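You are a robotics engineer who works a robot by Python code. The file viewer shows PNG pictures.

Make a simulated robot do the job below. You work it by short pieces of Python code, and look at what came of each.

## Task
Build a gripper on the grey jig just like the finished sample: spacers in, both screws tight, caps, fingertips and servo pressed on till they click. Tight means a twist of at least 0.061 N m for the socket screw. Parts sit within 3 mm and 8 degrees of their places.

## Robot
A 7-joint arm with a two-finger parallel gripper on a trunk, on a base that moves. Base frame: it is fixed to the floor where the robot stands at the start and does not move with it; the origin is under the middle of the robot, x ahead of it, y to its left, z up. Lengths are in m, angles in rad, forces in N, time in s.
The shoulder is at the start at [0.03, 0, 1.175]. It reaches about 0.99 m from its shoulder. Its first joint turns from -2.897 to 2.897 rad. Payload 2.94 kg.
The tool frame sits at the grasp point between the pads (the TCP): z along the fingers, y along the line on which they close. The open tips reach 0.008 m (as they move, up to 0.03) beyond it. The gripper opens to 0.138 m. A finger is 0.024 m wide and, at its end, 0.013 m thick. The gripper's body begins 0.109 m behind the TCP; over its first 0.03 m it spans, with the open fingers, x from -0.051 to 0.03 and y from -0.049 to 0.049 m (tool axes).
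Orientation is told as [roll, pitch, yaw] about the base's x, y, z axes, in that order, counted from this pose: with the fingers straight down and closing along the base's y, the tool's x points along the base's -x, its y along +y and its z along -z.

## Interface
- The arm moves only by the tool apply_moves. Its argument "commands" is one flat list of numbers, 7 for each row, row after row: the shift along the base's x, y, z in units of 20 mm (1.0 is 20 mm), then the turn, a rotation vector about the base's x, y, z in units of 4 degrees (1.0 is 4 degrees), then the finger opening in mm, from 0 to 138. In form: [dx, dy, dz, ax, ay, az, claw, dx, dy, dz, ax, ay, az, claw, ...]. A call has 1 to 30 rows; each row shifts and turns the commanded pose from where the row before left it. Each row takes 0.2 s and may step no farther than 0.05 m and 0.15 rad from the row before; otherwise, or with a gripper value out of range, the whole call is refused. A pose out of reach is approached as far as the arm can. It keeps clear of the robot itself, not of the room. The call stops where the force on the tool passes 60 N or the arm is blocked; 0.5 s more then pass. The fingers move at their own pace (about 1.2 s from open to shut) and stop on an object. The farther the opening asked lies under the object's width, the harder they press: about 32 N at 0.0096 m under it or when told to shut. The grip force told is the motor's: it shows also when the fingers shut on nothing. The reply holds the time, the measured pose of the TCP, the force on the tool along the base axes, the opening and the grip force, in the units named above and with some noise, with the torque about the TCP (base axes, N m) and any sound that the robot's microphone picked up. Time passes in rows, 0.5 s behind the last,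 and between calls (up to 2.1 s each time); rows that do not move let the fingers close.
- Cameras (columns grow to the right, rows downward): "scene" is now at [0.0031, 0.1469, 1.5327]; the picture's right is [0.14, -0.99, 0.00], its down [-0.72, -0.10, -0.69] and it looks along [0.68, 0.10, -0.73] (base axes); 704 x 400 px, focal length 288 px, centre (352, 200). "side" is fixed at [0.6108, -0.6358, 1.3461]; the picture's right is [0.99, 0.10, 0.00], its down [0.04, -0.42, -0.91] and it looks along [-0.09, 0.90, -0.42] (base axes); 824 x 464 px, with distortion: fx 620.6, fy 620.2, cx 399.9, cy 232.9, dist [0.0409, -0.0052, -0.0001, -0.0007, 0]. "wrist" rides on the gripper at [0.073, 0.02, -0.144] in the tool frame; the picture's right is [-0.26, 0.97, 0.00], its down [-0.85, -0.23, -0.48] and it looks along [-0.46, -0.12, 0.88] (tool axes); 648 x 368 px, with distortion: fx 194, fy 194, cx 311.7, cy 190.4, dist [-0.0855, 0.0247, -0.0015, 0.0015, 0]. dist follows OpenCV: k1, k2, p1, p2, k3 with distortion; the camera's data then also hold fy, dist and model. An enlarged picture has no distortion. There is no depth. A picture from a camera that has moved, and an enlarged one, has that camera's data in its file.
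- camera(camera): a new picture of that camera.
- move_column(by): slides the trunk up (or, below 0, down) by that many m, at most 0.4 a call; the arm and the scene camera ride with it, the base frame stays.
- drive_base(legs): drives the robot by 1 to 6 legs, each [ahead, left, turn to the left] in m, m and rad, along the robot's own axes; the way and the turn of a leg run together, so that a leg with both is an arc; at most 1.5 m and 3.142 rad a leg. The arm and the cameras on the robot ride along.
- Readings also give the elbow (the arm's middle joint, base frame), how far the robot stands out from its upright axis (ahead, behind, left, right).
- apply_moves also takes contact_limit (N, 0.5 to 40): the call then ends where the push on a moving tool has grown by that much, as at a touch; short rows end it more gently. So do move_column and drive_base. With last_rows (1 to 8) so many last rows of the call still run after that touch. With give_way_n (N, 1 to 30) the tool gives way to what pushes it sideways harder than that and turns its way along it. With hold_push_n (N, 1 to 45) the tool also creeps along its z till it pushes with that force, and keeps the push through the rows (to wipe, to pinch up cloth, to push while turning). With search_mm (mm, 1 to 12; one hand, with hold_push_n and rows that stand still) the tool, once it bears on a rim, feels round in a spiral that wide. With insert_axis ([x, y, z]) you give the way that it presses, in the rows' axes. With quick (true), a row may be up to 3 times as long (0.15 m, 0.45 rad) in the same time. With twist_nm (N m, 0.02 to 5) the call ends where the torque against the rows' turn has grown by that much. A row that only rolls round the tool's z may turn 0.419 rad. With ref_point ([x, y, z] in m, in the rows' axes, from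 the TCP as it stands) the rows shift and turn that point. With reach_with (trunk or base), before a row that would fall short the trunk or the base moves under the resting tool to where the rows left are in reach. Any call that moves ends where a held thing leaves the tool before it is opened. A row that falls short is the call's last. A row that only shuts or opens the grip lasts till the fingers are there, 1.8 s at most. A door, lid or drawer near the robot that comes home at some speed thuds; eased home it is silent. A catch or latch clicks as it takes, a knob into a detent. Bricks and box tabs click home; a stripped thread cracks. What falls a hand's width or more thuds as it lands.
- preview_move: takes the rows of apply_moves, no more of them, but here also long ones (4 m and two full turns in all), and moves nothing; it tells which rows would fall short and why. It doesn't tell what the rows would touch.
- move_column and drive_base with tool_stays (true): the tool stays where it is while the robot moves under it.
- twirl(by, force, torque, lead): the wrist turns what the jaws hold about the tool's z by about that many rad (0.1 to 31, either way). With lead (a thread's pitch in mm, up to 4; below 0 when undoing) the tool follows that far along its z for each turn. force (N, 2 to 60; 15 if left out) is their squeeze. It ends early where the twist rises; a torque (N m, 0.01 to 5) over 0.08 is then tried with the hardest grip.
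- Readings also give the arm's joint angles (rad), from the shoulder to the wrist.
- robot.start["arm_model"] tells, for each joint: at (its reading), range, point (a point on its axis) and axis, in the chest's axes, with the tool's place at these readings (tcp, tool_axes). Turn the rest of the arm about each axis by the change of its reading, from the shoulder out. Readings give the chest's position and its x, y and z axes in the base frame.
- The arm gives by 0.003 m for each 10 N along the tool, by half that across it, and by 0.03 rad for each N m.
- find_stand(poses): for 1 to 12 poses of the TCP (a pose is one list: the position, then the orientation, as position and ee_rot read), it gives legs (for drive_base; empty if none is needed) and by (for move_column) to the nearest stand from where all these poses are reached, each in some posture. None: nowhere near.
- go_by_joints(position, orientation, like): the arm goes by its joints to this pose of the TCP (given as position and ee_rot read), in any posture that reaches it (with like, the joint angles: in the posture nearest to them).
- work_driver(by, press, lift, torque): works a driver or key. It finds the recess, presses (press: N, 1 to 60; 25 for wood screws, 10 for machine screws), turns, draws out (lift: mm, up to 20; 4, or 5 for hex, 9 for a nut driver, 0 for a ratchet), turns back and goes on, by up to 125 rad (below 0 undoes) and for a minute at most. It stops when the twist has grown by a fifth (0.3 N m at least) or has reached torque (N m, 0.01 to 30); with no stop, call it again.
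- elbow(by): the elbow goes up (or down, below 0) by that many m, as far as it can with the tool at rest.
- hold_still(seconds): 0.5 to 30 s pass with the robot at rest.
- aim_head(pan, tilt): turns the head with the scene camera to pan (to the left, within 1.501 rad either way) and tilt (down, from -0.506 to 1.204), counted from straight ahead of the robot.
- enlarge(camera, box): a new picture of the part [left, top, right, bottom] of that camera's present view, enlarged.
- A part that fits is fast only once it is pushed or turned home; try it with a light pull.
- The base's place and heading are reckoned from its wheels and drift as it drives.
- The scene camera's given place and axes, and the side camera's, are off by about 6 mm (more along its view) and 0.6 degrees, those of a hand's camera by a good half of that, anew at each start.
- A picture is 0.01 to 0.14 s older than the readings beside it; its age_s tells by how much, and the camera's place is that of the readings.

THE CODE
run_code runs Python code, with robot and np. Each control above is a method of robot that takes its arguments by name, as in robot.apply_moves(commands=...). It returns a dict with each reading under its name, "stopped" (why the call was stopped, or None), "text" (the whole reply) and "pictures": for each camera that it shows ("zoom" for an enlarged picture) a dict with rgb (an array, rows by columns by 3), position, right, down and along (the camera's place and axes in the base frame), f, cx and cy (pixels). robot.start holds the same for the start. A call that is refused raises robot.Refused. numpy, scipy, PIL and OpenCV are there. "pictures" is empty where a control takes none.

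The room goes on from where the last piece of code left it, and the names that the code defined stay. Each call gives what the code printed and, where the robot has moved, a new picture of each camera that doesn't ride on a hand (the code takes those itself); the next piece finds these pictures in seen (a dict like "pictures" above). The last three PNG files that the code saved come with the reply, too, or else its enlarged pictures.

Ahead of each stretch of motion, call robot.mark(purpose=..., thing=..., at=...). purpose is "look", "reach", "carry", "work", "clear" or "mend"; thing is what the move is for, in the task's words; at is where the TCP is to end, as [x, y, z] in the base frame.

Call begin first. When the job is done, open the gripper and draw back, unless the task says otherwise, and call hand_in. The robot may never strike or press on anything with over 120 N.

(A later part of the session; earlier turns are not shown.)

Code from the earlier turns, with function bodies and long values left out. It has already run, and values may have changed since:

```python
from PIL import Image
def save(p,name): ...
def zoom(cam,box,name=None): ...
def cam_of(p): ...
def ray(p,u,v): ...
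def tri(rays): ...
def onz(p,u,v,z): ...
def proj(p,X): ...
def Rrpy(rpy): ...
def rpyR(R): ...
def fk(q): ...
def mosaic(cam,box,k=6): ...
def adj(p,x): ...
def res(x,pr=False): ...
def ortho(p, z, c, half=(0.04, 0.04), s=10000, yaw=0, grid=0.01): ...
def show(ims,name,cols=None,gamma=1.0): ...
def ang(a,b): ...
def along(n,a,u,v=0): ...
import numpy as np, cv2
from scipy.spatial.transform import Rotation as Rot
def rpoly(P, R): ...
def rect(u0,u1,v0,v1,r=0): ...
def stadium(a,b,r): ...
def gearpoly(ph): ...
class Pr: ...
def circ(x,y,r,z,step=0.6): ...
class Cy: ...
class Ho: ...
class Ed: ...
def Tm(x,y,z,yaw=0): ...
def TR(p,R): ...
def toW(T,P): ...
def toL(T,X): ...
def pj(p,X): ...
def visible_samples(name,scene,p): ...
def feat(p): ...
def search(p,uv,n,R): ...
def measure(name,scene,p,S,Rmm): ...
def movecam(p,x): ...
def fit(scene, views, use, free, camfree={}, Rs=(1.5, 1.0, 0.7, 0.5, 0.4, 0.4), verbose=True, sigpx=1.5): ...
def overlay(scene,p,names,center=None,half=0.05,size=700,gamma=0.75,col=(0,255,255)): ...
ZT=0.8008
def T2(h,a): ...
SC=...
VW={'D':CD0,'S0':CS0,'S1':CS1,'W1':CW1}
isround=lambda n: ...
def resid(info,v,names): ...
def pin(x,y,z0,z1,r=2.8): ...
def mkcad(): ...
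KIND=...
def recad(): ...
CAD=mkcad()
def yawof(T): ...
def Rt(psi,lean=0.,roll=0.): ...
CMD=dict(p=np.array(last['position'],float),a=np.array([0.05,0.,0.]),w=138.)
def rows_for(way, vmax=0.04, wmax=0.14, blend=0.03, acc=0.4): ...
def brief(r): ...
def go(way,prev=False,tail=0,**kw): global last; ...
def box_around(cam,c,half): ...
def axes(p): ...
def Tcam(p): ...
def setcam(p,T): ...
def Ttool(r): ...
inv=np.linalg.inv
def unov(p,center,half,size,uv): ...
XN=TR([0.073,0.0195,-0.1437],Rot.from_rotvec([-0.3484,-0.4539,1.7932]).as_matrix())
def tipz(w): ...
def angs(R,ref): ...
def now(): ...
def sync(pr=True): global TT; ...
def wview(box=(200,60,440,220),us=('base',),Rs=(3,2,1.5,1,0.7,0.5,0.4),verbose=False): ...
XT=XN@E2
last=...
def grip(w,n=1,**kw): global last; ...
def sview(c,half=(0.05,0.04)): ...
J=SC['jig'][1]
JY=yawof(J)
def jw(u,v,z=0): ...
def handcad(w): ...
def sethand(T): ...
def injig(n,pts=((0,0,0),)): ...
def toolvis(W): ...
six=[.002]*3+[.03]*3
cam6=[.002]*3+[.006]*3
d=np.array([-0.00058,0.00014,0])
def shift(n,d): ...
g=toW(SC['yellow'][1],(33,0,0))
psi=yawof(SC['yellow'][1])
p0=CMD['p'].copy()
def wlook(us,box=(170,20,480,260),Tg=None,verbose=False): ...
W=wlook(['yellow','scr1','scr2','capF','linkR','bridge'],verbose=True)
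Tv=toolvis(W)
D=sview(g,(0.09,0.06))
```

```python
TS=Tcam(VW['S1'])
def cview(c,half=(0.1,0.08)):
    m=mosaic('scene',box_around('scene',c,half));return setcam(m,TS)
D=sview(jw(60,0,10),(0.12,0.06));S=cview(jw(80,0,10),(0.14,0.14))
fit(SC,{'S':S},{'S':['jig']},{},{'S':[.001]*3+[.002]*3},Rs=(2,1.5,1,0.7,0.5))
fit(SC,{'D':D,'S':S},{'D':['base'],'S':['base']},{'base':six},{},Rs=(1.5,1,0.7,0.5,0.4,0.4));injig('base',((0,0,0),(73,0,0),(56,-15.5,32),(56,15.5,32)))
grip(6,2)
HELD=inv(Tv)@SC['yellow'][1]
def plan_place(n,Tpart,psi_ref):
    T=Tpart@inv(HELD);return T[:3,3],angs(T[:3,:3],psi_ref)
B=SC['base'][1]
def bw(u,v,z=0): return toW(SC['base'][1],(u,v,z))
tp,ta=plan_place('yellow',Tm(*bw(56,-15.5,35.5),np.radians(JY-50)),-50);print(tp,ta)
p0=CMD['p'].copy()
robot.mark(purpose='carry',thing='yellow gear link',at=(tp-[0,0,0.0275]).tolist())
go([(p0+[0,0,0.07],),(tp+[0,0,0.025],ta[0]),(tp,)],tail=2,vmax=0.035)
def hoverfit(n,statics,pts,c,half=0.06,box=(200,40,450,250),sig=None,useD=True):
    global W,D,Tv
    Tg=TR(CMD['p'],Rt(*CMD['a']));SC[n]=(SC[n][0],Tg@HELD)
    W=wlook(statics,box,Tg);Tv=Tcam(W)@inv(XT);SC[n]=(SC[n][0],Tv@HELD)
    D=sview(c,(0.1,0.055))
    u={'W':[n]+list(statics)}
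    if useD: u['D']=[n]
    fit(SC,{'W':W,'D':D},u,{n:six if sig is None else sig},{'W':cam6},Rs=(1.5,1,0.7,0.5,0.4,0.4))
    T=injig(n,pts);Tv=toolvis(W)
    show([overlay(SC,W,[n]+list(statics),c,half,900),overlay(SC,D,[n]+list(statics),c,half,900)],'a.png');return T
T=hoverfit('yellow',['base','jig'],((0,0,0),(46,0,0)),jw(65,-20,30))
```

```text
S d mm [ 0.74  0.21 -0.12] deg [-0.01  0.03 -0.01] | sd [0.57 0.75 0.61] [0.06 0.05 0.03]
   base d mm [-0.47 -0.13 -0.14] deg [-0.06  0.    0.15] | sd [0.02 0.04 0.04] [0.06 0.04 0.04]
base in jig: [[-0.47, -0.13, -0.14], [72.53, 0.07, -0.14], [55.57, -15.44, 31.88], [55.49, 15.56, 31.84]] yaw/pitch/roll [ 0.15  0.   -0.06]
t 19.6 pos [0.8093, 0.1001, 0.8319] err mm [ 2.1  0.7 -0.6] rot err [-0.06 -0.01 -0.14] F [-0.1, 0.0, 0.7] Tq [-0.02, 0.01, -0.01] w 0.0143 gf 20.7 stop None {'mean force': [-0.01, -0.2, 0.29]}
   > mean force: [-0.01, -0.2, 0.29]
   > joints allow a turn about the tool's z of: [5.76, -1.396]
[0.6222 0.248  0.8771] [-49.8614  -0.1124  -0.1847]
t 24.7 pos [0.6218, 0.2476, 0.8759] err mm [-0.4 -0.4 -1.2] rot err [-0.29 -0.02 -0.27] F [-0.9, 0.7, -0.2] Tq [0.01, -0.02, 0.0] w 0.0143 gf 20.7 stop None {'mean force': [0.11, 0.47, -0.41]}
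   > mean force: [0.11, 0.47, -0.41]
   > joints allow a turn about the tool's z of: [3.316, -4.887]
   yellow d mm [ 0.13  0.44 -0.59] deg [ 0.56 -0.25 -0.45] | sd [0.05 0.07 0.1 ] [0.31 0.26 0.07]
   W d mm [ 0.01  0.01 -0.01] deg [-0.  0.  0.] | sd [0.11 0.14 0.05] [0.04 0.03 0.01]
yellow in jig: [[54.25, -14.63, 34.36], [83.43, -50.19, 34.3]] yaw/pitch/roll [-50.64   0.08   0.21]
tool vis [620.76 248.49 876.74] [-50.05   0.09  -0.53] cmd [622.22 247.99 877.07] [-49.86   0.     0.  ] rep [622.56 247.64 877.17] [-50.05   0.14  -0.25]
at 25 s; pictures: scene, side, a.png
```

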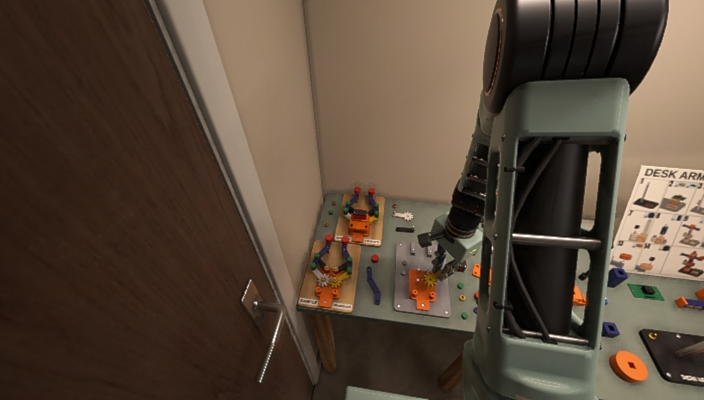

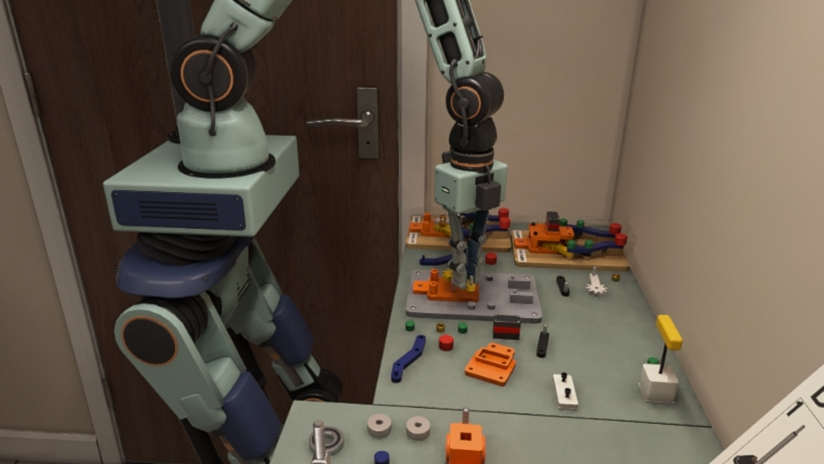

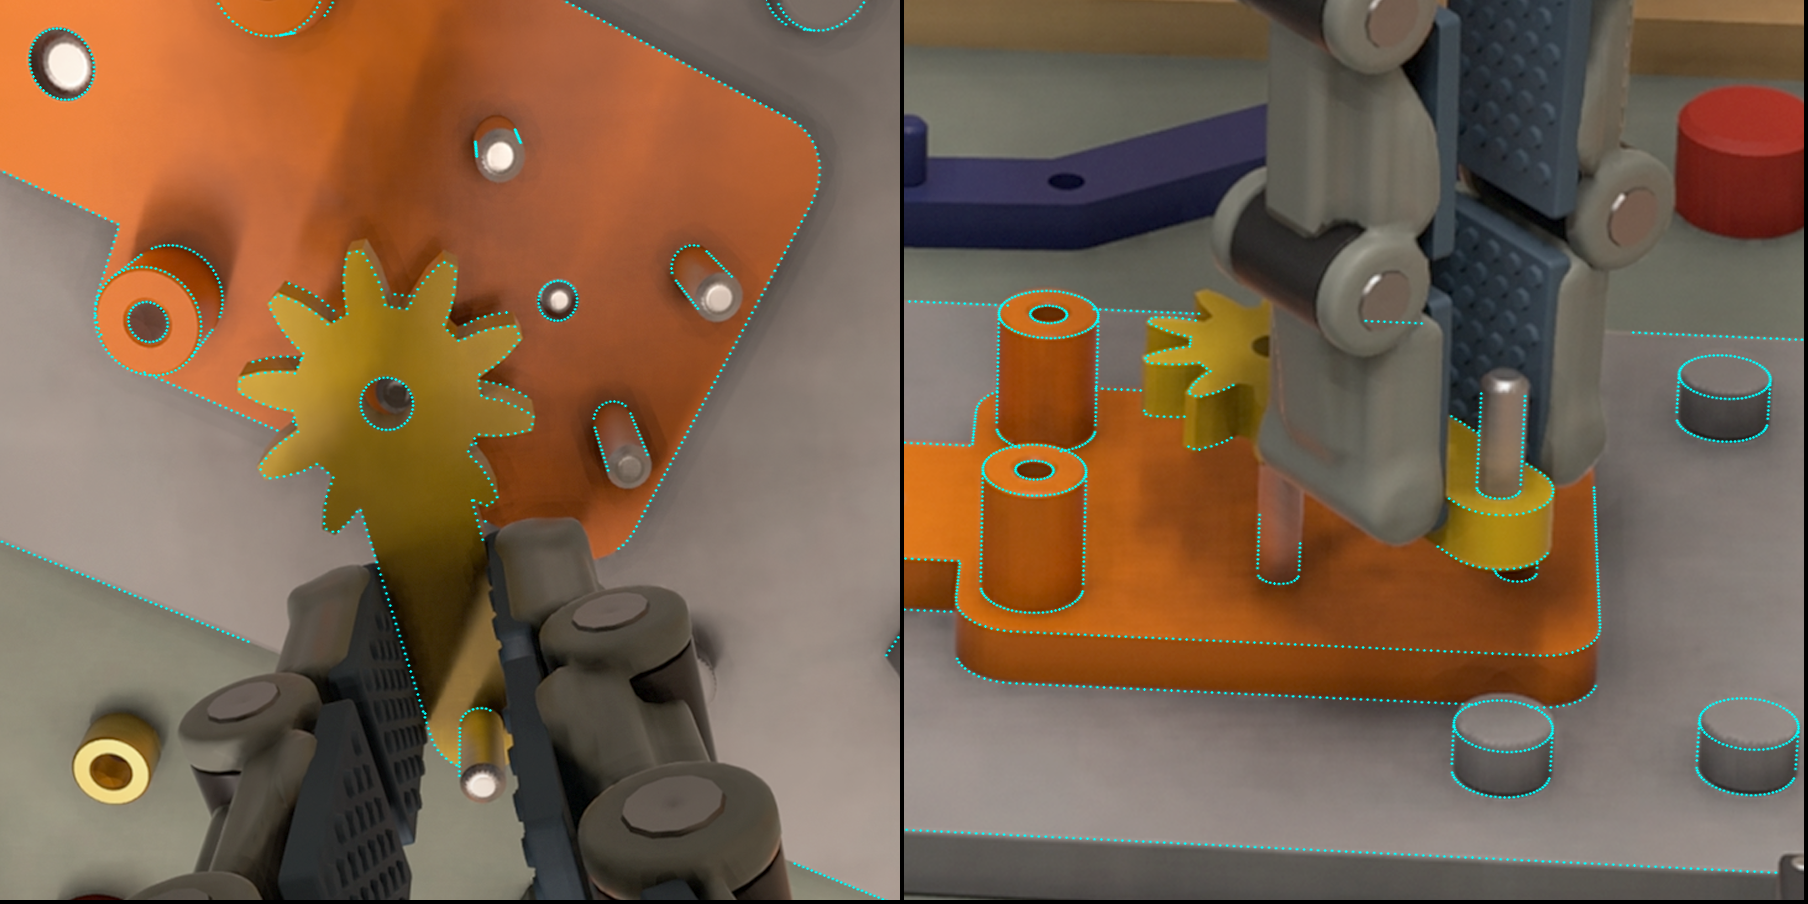

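```python
def corr(n,local,target,yaw=None):
    # tool shift and yaw change that put the part's local point over target (xy) with the given world yaw
    T=SC[n][1];dy=0. if yaw is None else (yaw-yawof(T)+180)%360-180
    R=Rot.from_euler('z',dy,degrees=True).as_matrix();X=toW(T,local);t=Tv[:3,3]
    d=np.array(target)-(t+R@(X-t));return d,dy
def lower(n,local,target,yaw=None,extra=0.0004,lim=6,first=0.001,vmax=0.005,**kw):
    d,dy=corr(n,local,target,yaw);p0=CMD['p'].copy();print('correction',np.round(d*1e3,2),round(dy,2))
    a=CMD['a']+[dy,0,0]
    r=go([(p0+[d[0],d[1],-first],a),(p0+d-[0,0,extra],)],vmax=vmax,blend=0.0007,acc=0.3,contact_limit=lim,**kw)
    T=SC[n][1].copy();R=Rot.from_euler('z',dy,degrees=True).as_matrix();t=Tv[:3,3]
    T[:3,3]=t+R@(T[:3,3]-t)+d;T[:3,:3]=R@T[:3,:3];SC[n]=(SC[n][0],T)
    return r
def check(n,statics,pts,c,half=0.06,box=(200,40,450,250)):
    global HELD
    HELD=inv(TR(CMD['p'],Rt(*CMD['a'])))@SC[n][1] if HELD is None else HELD
    return hoverfit(n,statics,pts,c,half,box)
HELD=inv(Tv)@SC['yellow'][1]
lower('yellow',(0,0,0),bw(56,-15.5,8),JY-50)
T=hoverfit('yellow',['base','jig'],((0,0,0),(46,0,0)),jw(65,-20,15))
```

```text
correction [  1.6   -0.6  -26.48] 0.64
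t 26.7 pos [0.6235, 0.2471, 0.8501] err mm [-0.3 -0.3 -0.1] rot err [-0.23  0.18 -0.28] F [0.4, -0.8, -0.1] Tq [-0.01, 0.01, -0.04] w 0.0143 gf 20.7 stop None {}
   > joints allow a turn about the tool's z of: [3.316, -4.887]
   yellow d mm [ 0.05  0.07 -0.06] deg [ 0.02 -0.15  0.05] | sd [0.05 0.07 0.1 ] [0.32 0.27 0.07]
   W d mm [ 0.03  0.03 -0.  ] deg [-0.01  0.01  0.  ] | sd [0.08 0.11 0.04] [0.04 0.03 0.01]
yellow in jig: [[55.59, -15.26, 8.13], [85.12, -50.53, 8.19]] yaw/pitch/roll [-50.06  -0.08   0.35]
tool vis [622.26 248.02 850.61] [-49.52   0.16  -0.53] cmd [623.83 247.39 850.19] [-49.22   0.     0.  ] rep [623.15 247.38 850.28] [-49.49  -0.09  -0.26]
at 27 s; pictures: scene, side, a.png
```

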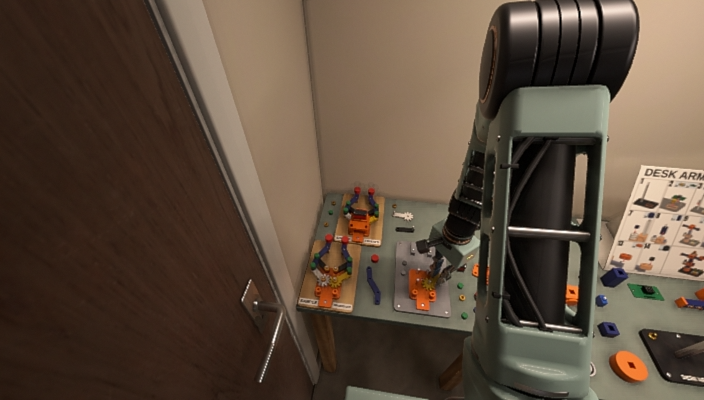

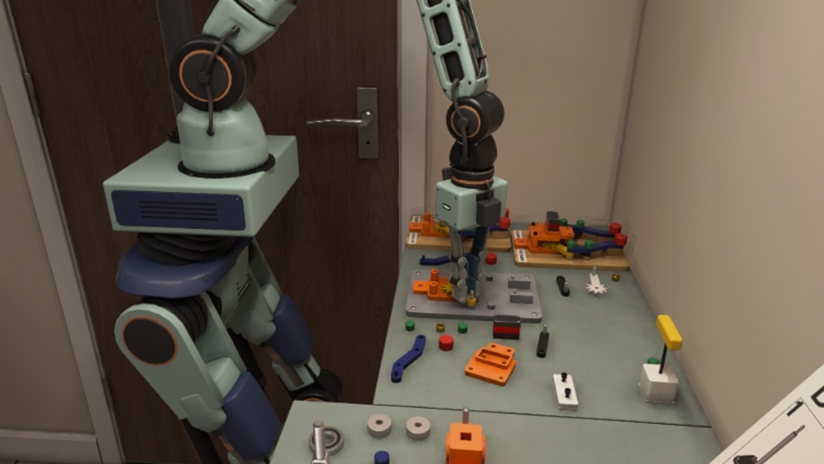

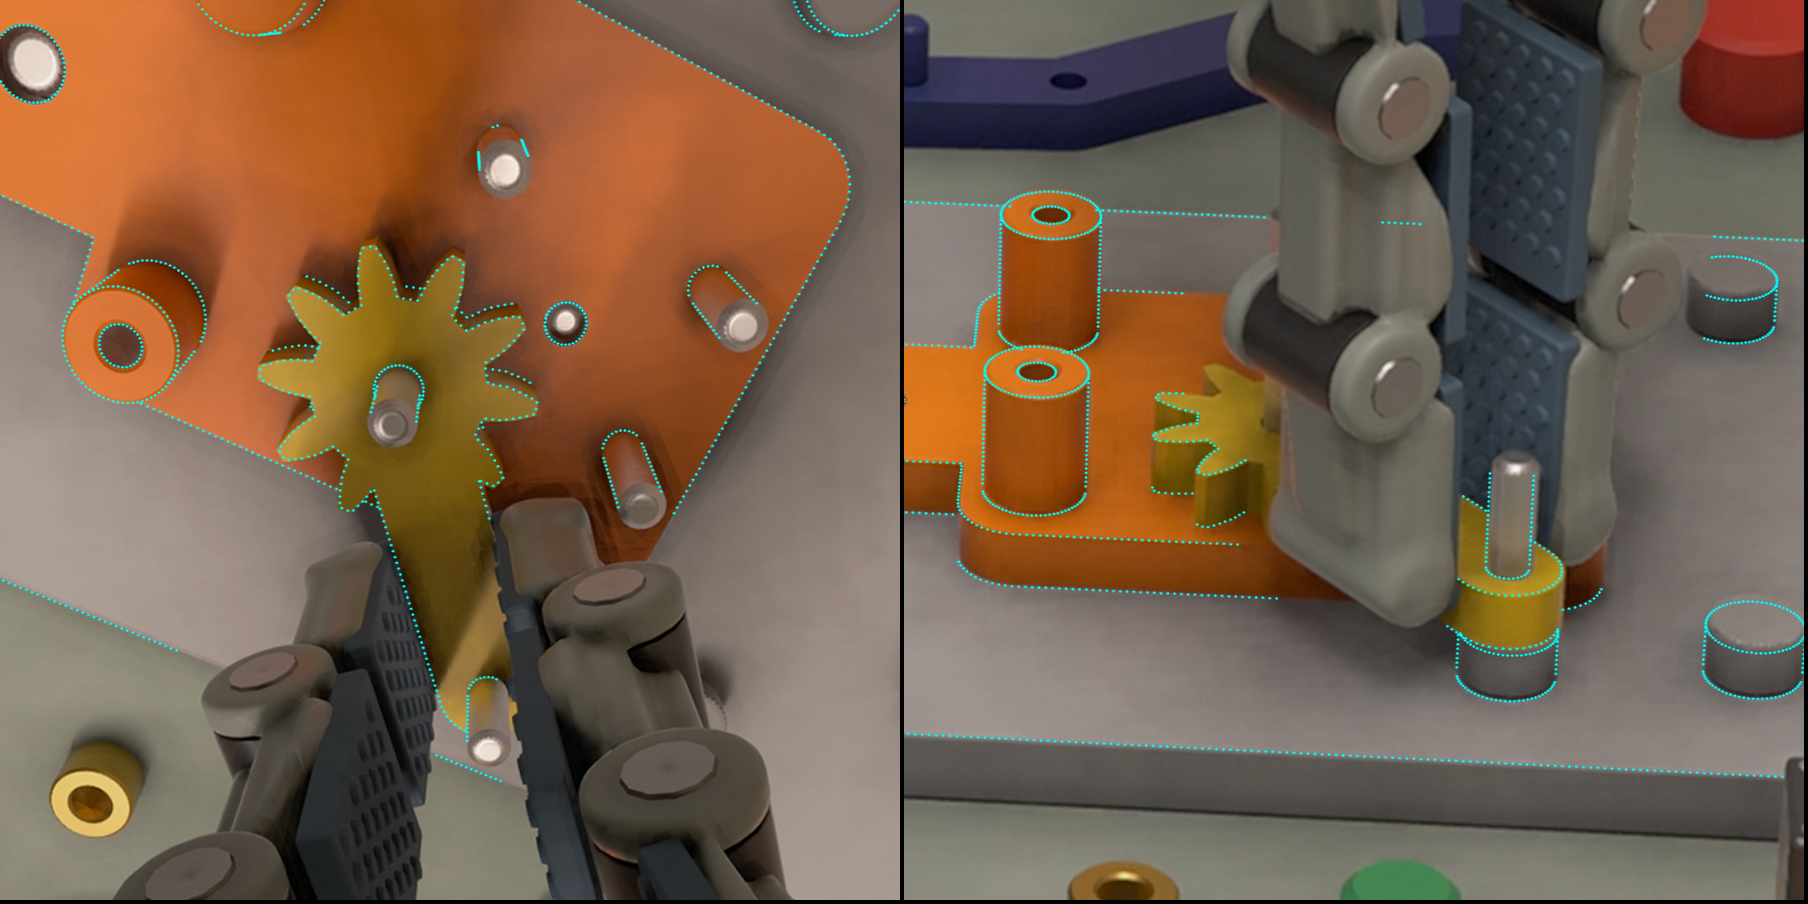

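```python
def release(thing,w,up=0.05):
    robot.mark(purpose='clear',thing=thing,at=(CMD['p']+[0,0,up]).tolist());grip(w)
def reach(thing,g,a,w,zc=0.90,zc2=None,via=(),vmax=0.035,wlift=None):
    robot.mark(purpose='reach',thing=thing,at=list(map(float,g)));p0=CMD['p'].copy()
    a=np.r_[np.atleast_1d(a),0,0][:3];back=-Rt(*a)[:,2];z2=zc if zc2 is None else zc2
    return go([([p0[0],p0[1],zc],None,wlift)]+list(via)+[(g+back*(z2-g[2])/back[2],a,w),(g,)],tail=2,vmax=vmax,blend=0.025)
release('yellow gear link',19)
g=toW(SC['white'][1],(33.5,0,0));psi=yawof(SC['white'][1]);g[2]=ZT+0.0024+tipz(14)
reach('white gear link',g,psi,24,zc=0.91,zc2=0.895)
W=wlook(['white','spF','linkL','jig'],verbose=True);Tv=toolvis(W)
D=sview(g,(0.09,0.06))
show([overlay(SC,W,['white','spF','linkL','jig'],g-[0,0,0.03],0.1,700),overlay(SC,D,['white'],g-[0,0,0.01],0.06,700)],'a.png')
def survey(ns,pts=None,c=None,half=0.08,sig=None,useS=True):
    global D,S
    c=jw(85,0,15) if c is None else c
    D=sview(c,(0.115,0.055));vs={'D':D};u={'D':list(ns)};cf={}
    if useS:
        S=cview(c,(0.13,0.13));vs['S']=S;fit(SC,vs,{'S':['jig']},{},{'S':[.001]*3+[.002]*3},Rs=(2,1.5,1,0.7,0.5),verbose=False);u['S']=list(ns)
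    fit(SC,vs,u,{n:([.001,.001,.0005,.01,.01,.03] if sig is None else sig) for n in ns},{},Rs=(1.5,1,0.7,0.5,0.4,0.4),verbose=False)
    for n in ns: injig(n,PTS[KIND[n]])
    show([overlay(SC,v,list(ns),c,half,900) for v in vs.values()],'b.png')
PTS={'base':((0,0,0),(73,0,0)),'link':((0,0,0),(46,0,24)),'yellow':((0,0,0),(46,0,24)),'white':((0,0,0),(46,0,24)),'fingerL':((0,0,0),(32,-3.5,0),(70.4,-26.7,0)),'fingerR':((0,0,0),(32,3.5,0),(70.4,26.7,0)),'spacer':((0,0,0),),'cap':((0,0,0),),'tip':((0,0,0),),'servo':((0,0,0),),'screw':((0,0,0),),'bridge':((0,22,0),(0,-22,0),(65,0,0))}
survey(['base','yellow'])
```

```text
t 27.3 pos [0.6236, 0.2471, 0.85] err mm [-0.2 -0.3 -0.2] rot err [-0.23  0.18 -0.28] F [0.6, 0.3, 0.3] Tq [-0.01, 0.0, 0.0] w 0.0192 gf 0.1 stop None {'mean force': [0.34, 0.0, 0.24]}
   > mean force: [0.34, 0.0, 0.24]
   > joints allow a turn about the tool's z of: [3.316, -4.887]
t 32.2 pos [0.8478, 0.361, 0.8307] err mm [-0.4 -0.2 -2. ] rot err [-0.13 -0.22 -0.06] F [-0.2, 0.8, 0.2] Tq [0.0, 0.0, 0.04] w 0.0237 gf 0.1 stop None {'mean force': [0.36, -0.04, -0.46]}
   > mean force: [0.36, -0.04, -0.46]
   > joints allow a turn about the tool's z of: [4.887, -2.094]
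   W d mm [-2.01  0.74 -0.64] deg [-0.4  -0.37 -0.17] | sd [0.25 0.23 0.1 ] [0.08 0.08 0.03]
tool vis [847.29 360.9  831.7 ] [86.74 -0.38 -0.39] cmd [848.18 361.23 832.68] [86.75  0.    0.  ] rep [848.59 361.25 831.6 ] [86.68 -0.22 -0.25]
base in jig: [[-0.22, -0.36, -0.1], [72.78, -0.05, -0.11]] yaw/pitch/roll [ 0.25  0.01 -0.1 ]
yellow in jig: [[55.92, -15.54, 8.0], [85.43, -50.83, 31.99]] yaw/pitch/roll [-49.93   0.01   0.32]
at 32 s; pictures: scene, side, a.png, b.png
```

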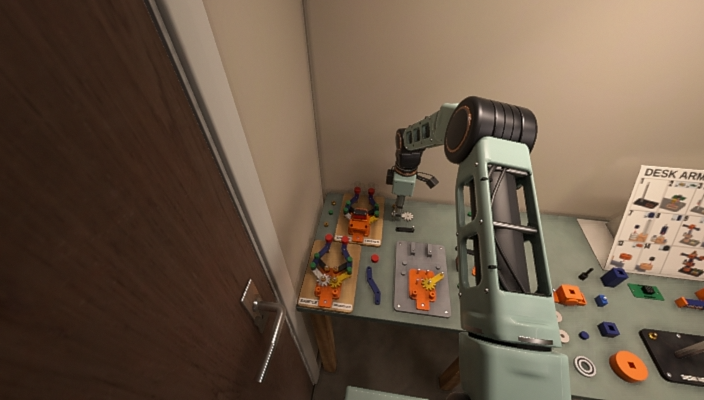

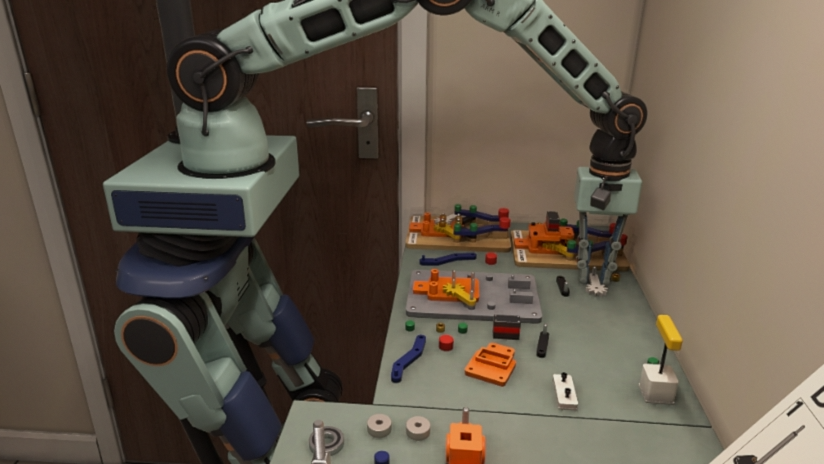

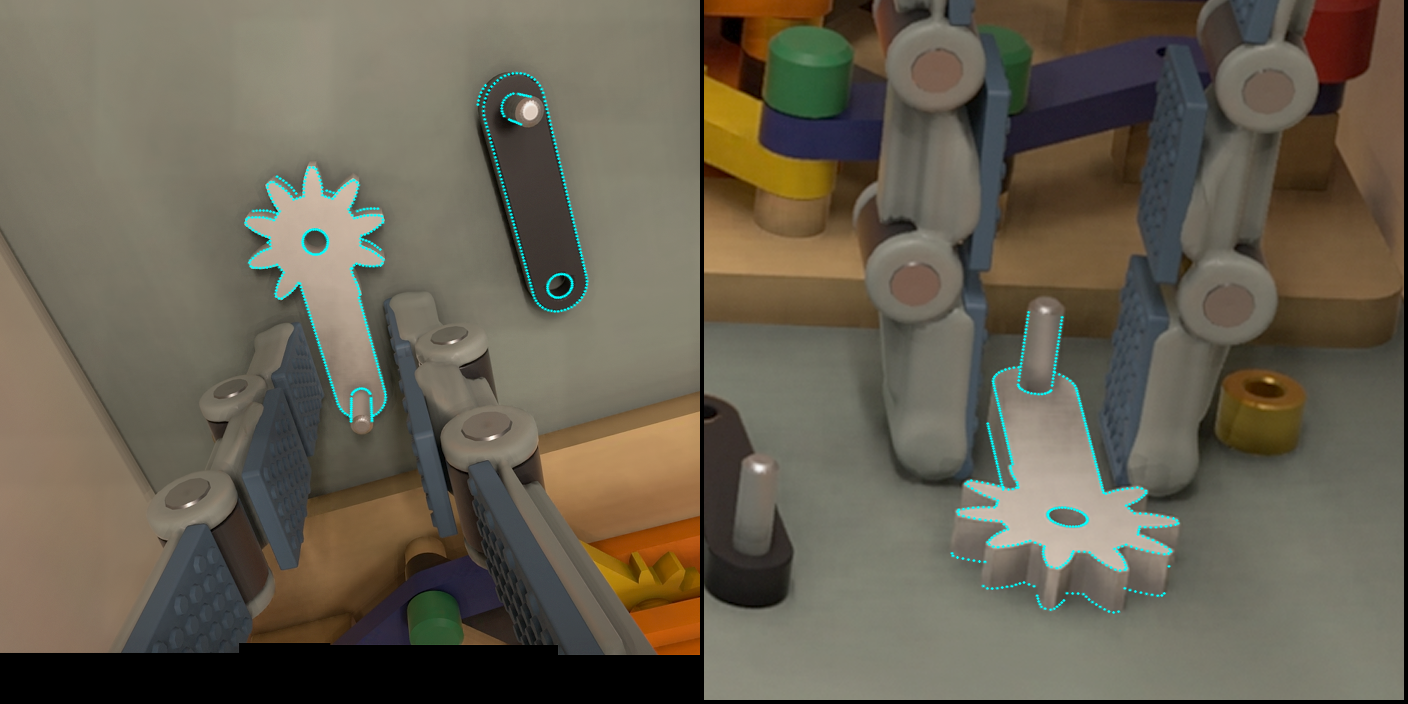

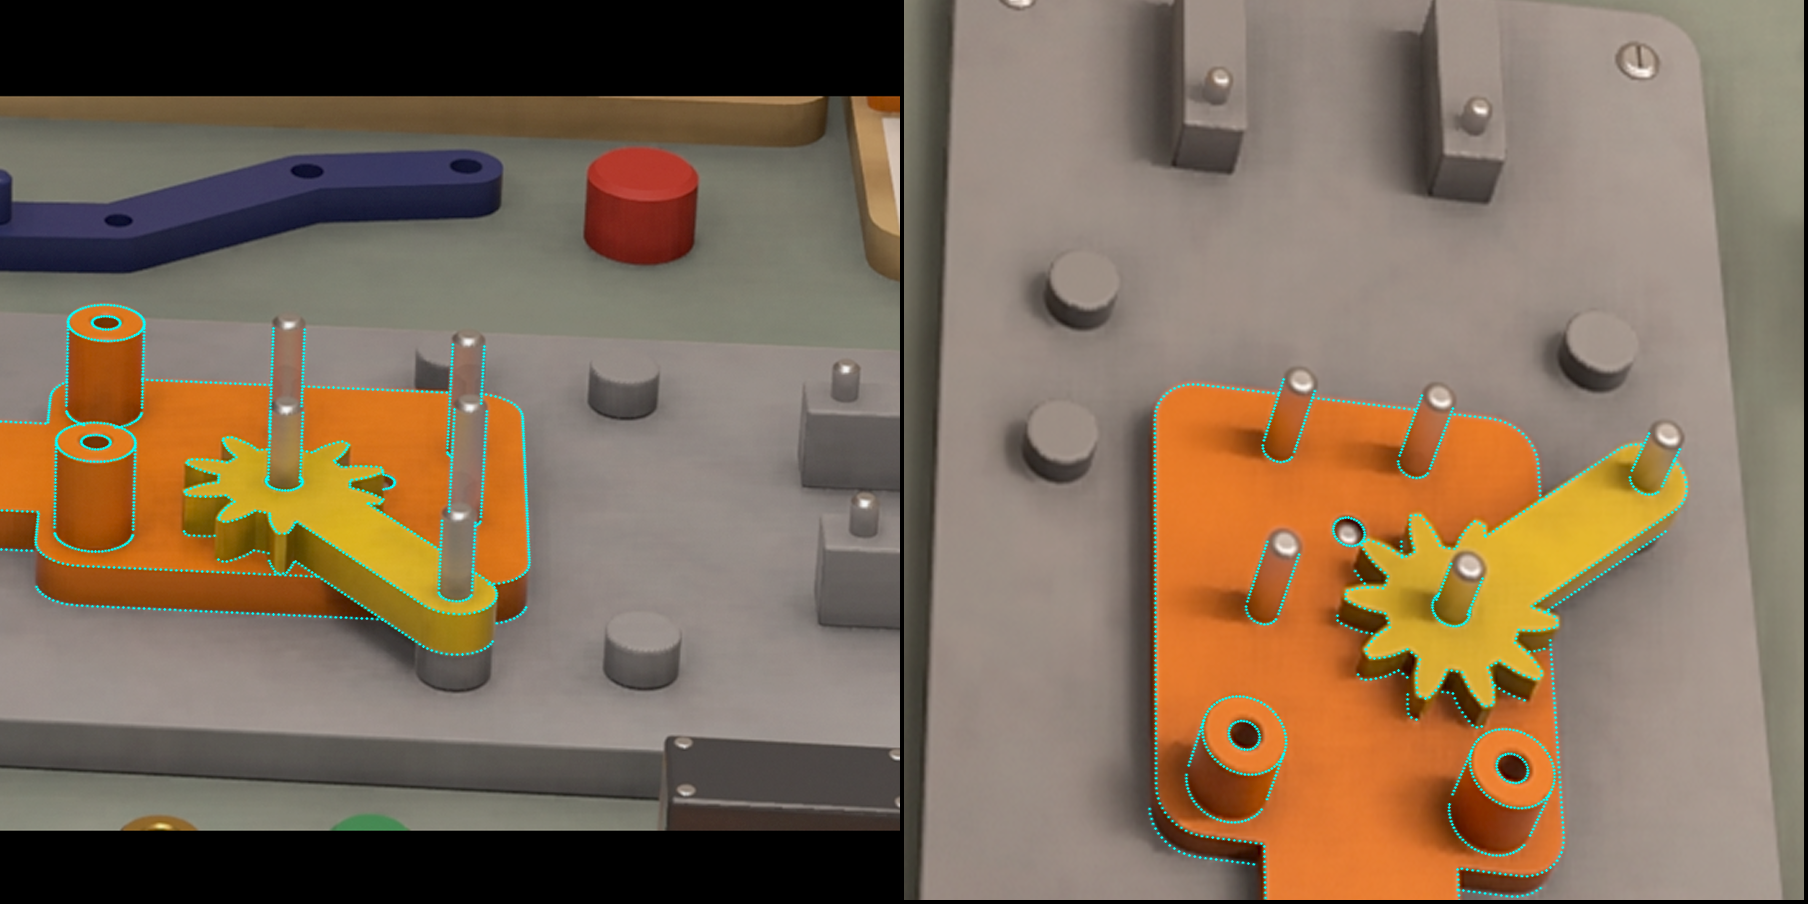

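```python
CMD['p']+=np.array([-0.0007,0,-0.0006])
grip(6,2)
HELD=inv(Tv)@SC['white'][1]
tp,ta=plan_place('white',Tm(*bw(56,15.5,36),np.radians(JY+50)),50);print(tp,ta)
def carry(thing,tp,a,zc,zc2=None,final=0.,via=(),vmax=0.035):
    p0=CMD['p'].copy();robot.mark(purpose='carry',thing=thing,at=(tp-[0,0,final]).tolist())
    return go([([p0[0],p0[1],zc],)]+list(via)+[([tp[0],tp[1],zc if zc2 is None else zc2],a),(tp,)],tail=2,vmax=vmax,blend=0.025)
carry('white gear link',tp,ta[0],0.90,final=0.028)
T=hoverfit('white',['base','jig','yellow'],((0,0,0),(46,0,0)),jw(65,20,30))
```

```text
t 33.0 pos [0.8479, 0.3608, 0.8307] err mm [ 0.4 -0.4 -1.4] rot err [-0.13 -0.22 -0.06] F [0.1, -0.1, 0.0] Tq [0.0, 0.0, 0.03] w 0.0141 gf 24.4 stop None {'mean force': [0.17, 0.07, 0.33]}
   > mean force: [0.17, 0.07, 0.33]
   > joints allow a turn about the tool's z of: [4.887, -2.094]
[0.6218 0.3295 0.8776] [50.3844 -0.3836 -0.3914]
t 35.7 pos [0.6221, 0.3304, 0.8771] err mm [ 0.3  0.9 -0.5] rot err [-0.09  0.07  0.04] F [-0.2, 0.0, 0.3] Tq [-0.01, 0.01, -0.03] w 0.0141 gf 25.0 stop None {'mean force': [0.08, -0.2, -0.42]}
   > mean force: [0.08, -0.2, -0.42]
   > joints allow a turn about the tool's z of: [4.712, -3.316]
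   white d mm [-0.83  0.56  0.32] deg [0.19 0.51 0.14] | sd [0.05 0.05 0.05] [0.22 0.24 0.07]
   W d mm [ 0.01  0.06 -0.02] deg [-0.02  0.   -0.  ] | sd [0.12 0.14 0.05] [0.04 0.03 0.01]
white in jig: [[54.25, 16.59, 36.16], [83.72, 51.9, 36.14]] yaw/pitch/roll [50.15  0.03  0.51]
tool vis [621.06 330.04 877.59] [50.39 -0.25 -0.39] cmd [621.76 329.51 877.57] [50.38  0.    0.  ] rep [622.12 331.   877.67] [50.41 -0.23 -0.18]
at 36 s; pictures: scene, side, a.png
```

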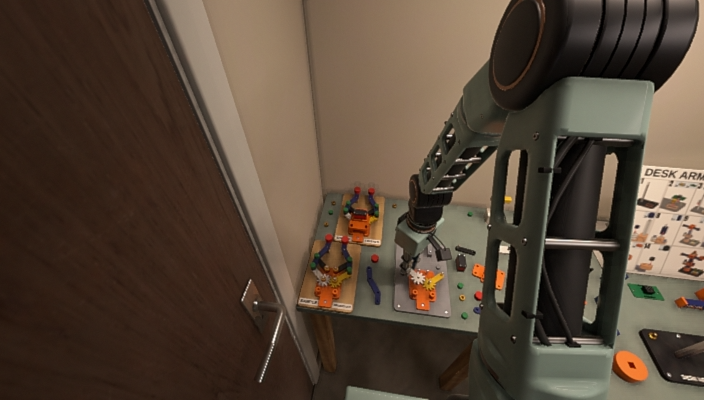

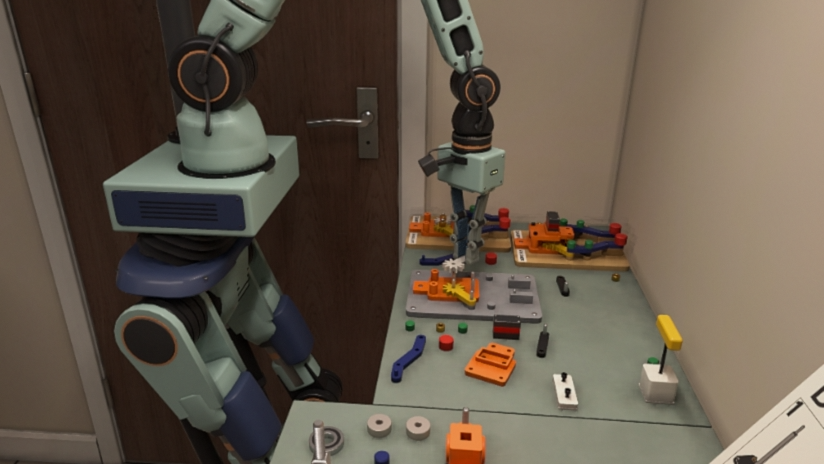

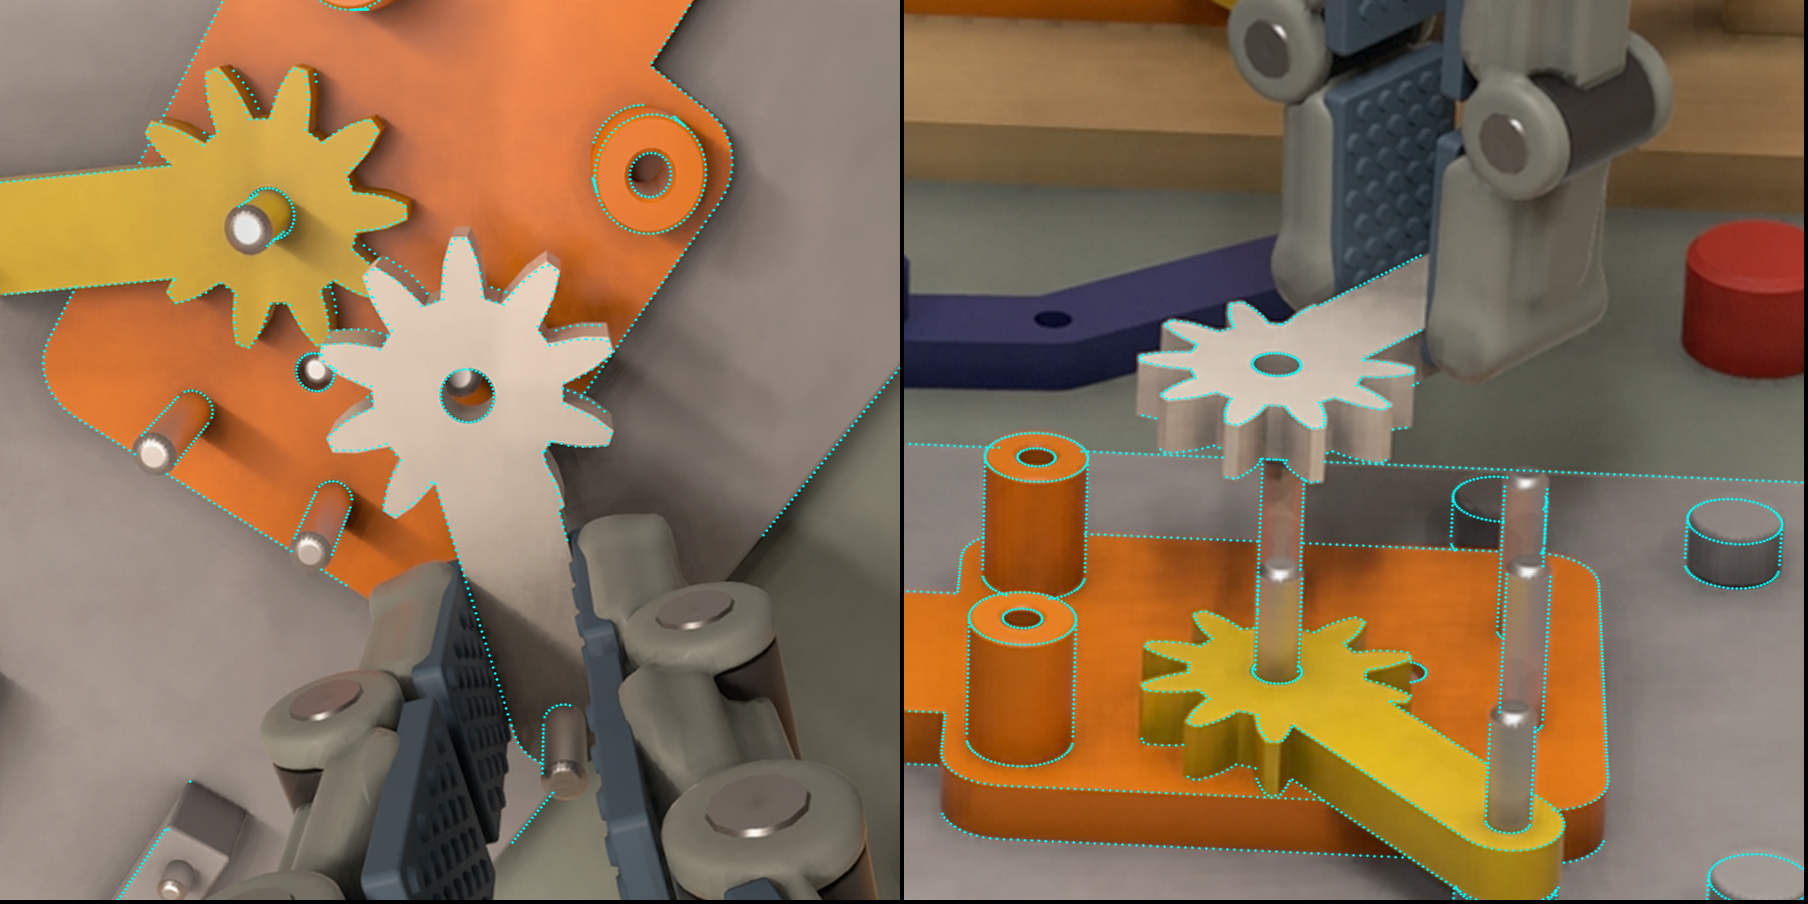

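```python
HELD=inv(Tv)@SC['white'][1]
lower('white',(0,0,0),bw(56,15.5,8),JY+50,first=0.002)
T=hoverfit('white',['base','jig','yellow'],((0,0,0),(46,0,0)),jw(65,15,15))
```

```text
correction [  1.54  -1.24 -28.3 ] -0.15
t 37.8 pos [0.6227, 0.3283, 0.8484] err mm [-0.6  0.  -0.5] rot err [-0.17  0.07  0.3 ] F [-1.2, -0.4, 1.6] Tq [0.02, -0.04, -0.01] w 0.0141 gf 25.6 stop None {}
   > joints allow a turn about the tool's z of: [4.712, -3.316]
   white d mm [ 0.01 -0.01 -0.2 ] deg [ 0.05 -0.13 -0.14] | sd [0.05 0.05 0.06] [0.23 0.25 0.08]
   W d mm [-0.01  0.03 -0.01] deg [-0.01 -0.   -0.  ] | sd [0.09 0.11 0.04] [0.04 0.03 0.01]
white in jig: [[55.59, 14.85, 8.32], [85.07, 50.16, 8.38]] yaw/pitch/roll [50.13 -0.08  0.41]
tool vis [622.34 328.4  849.93] [50.52 -0.27 -0.44] cmd [623.3  328.27 848.87] [50.24  0.    0.  ] rep [623.29 328.81 850.32] [50.45 -0.26 -0.15]
at 38 s; pictures: scene, side, a.png
```

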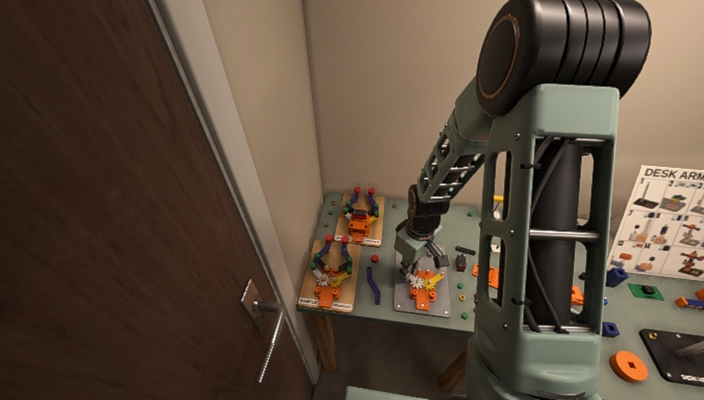

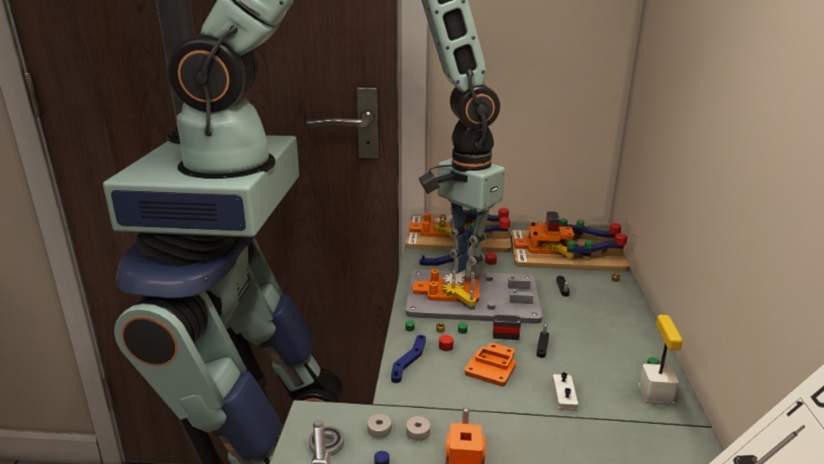

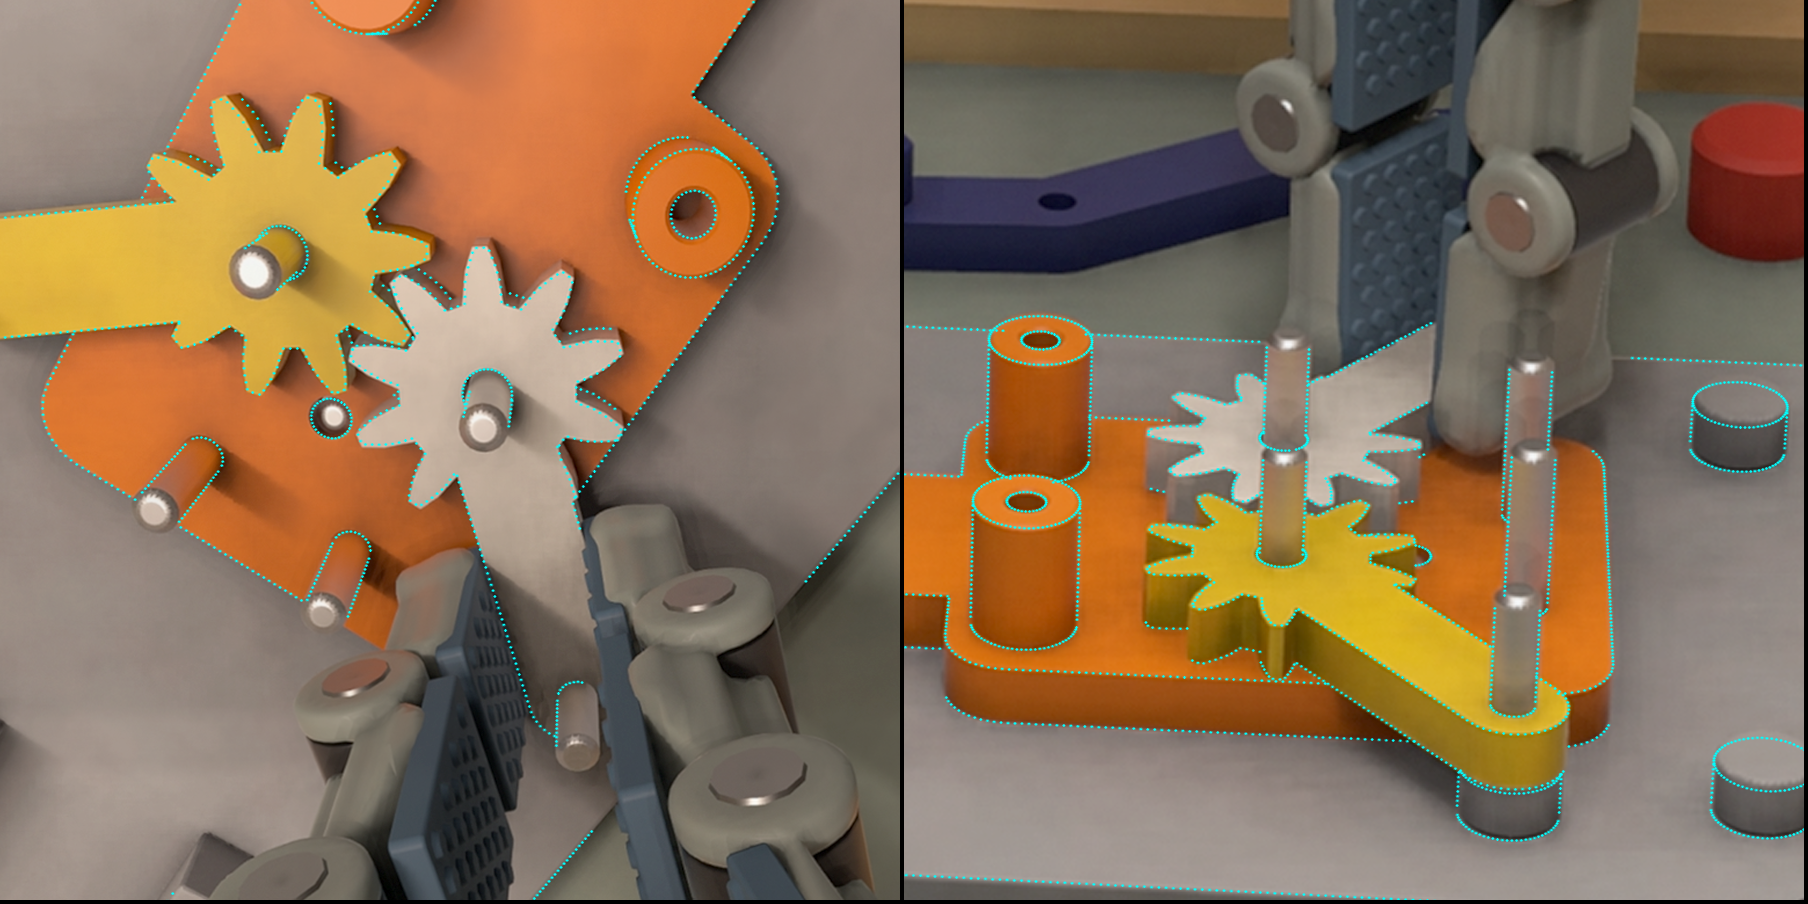

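```python
release('white gear link',19)
g=toW(SC['linkR'][1],(48.3,0,0));psi=yawof(SC['linkR'][1]);g[2]=ZT+0.002+tipz(14)
reach('black link',g,psi,22,zc=0.895,zc2=0.89)
W=wlook(['linkR','servo','bridge','jig'],verbose=True);Tv=toolvis(W)
D=sview(g,(0.09,0.06))
show([overlay(SC,W,['linkR','servo','bridge','jig'],g-[0,0,0.03],0.1,700),overlay(SC,D,['linkR'],g-[0,0,0.01],0.06,700)],'a.png')
print(toL(SC['linkR'][1],Tv[:3,3]))
survey(['base','yellow','white'])
```

```text
t 38.3 pos [0.624, 0.3279, 0.8472] err mm [ 0.7 -0.4 -1.7] rot err [-0.21  0.1  -0.22] F [-0.1, 0.0, 0.1] Tq [0.03, 0.0, -0.02] w 0.019 gf 0.1 stop None {'mean force': [-0.3, 0.05, 0.75]}
   > mean force: [-0.3, 0.05, 0.75]
   > joints allow a turn about the tool's z of: [4.712, -3.316]
t 40.8 pos [0.7434, 0.1791, 0.8317] err mm [ 0.4 -0.9 -0.6] rot err [-0.14  0.15 -0.04] F [0.2, 0.1, -0.4] Tq [0.01, -0.01, -0.01] w 0.0224 gf 0.0 stop None {'mean force': [-0.2, 0.31, -0.64]}
   > mean force: [-0.2, 0.31, -0.64]
   > joints allow a turn about the tool's z of: [5.411, -2.269]
   W d mm [-0.51 -0.25  0.75] deg [-0.2  -0.04 -0.12] | sd [0.15 0.08 0.05] [0.03 0.05 0.01]
tool vis [742.74 179.13 832.82] [78.28 -0.19 -0.08] cmd [743.02 179.95 832.28] [78.25  0.    0.  ] rep [745.26 179.82 833.44] [78.18 -0.03  0.07]
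[47.4397  0.1064 32.0197]
base in jig: [[-0.17, -0.4, -0.08], [72.83, -0.35, -0.1]] yaw/pitch/roll [ 0.04  0.01 -0.05]
yellow in jig: [[55.89, -15.58, 8.01], [85.43, -50.85, 32.0]] yaw/pitch/roll [-49.87   0.02   0.34]
white in jig: [[55.66, 14.89, 8.03], [85.27, 49.98, 32.19]] yaw/pitch/roll [49.88 -0.2   0.09]
at 41 s; pictures: scene, side, a.png, b.png
```

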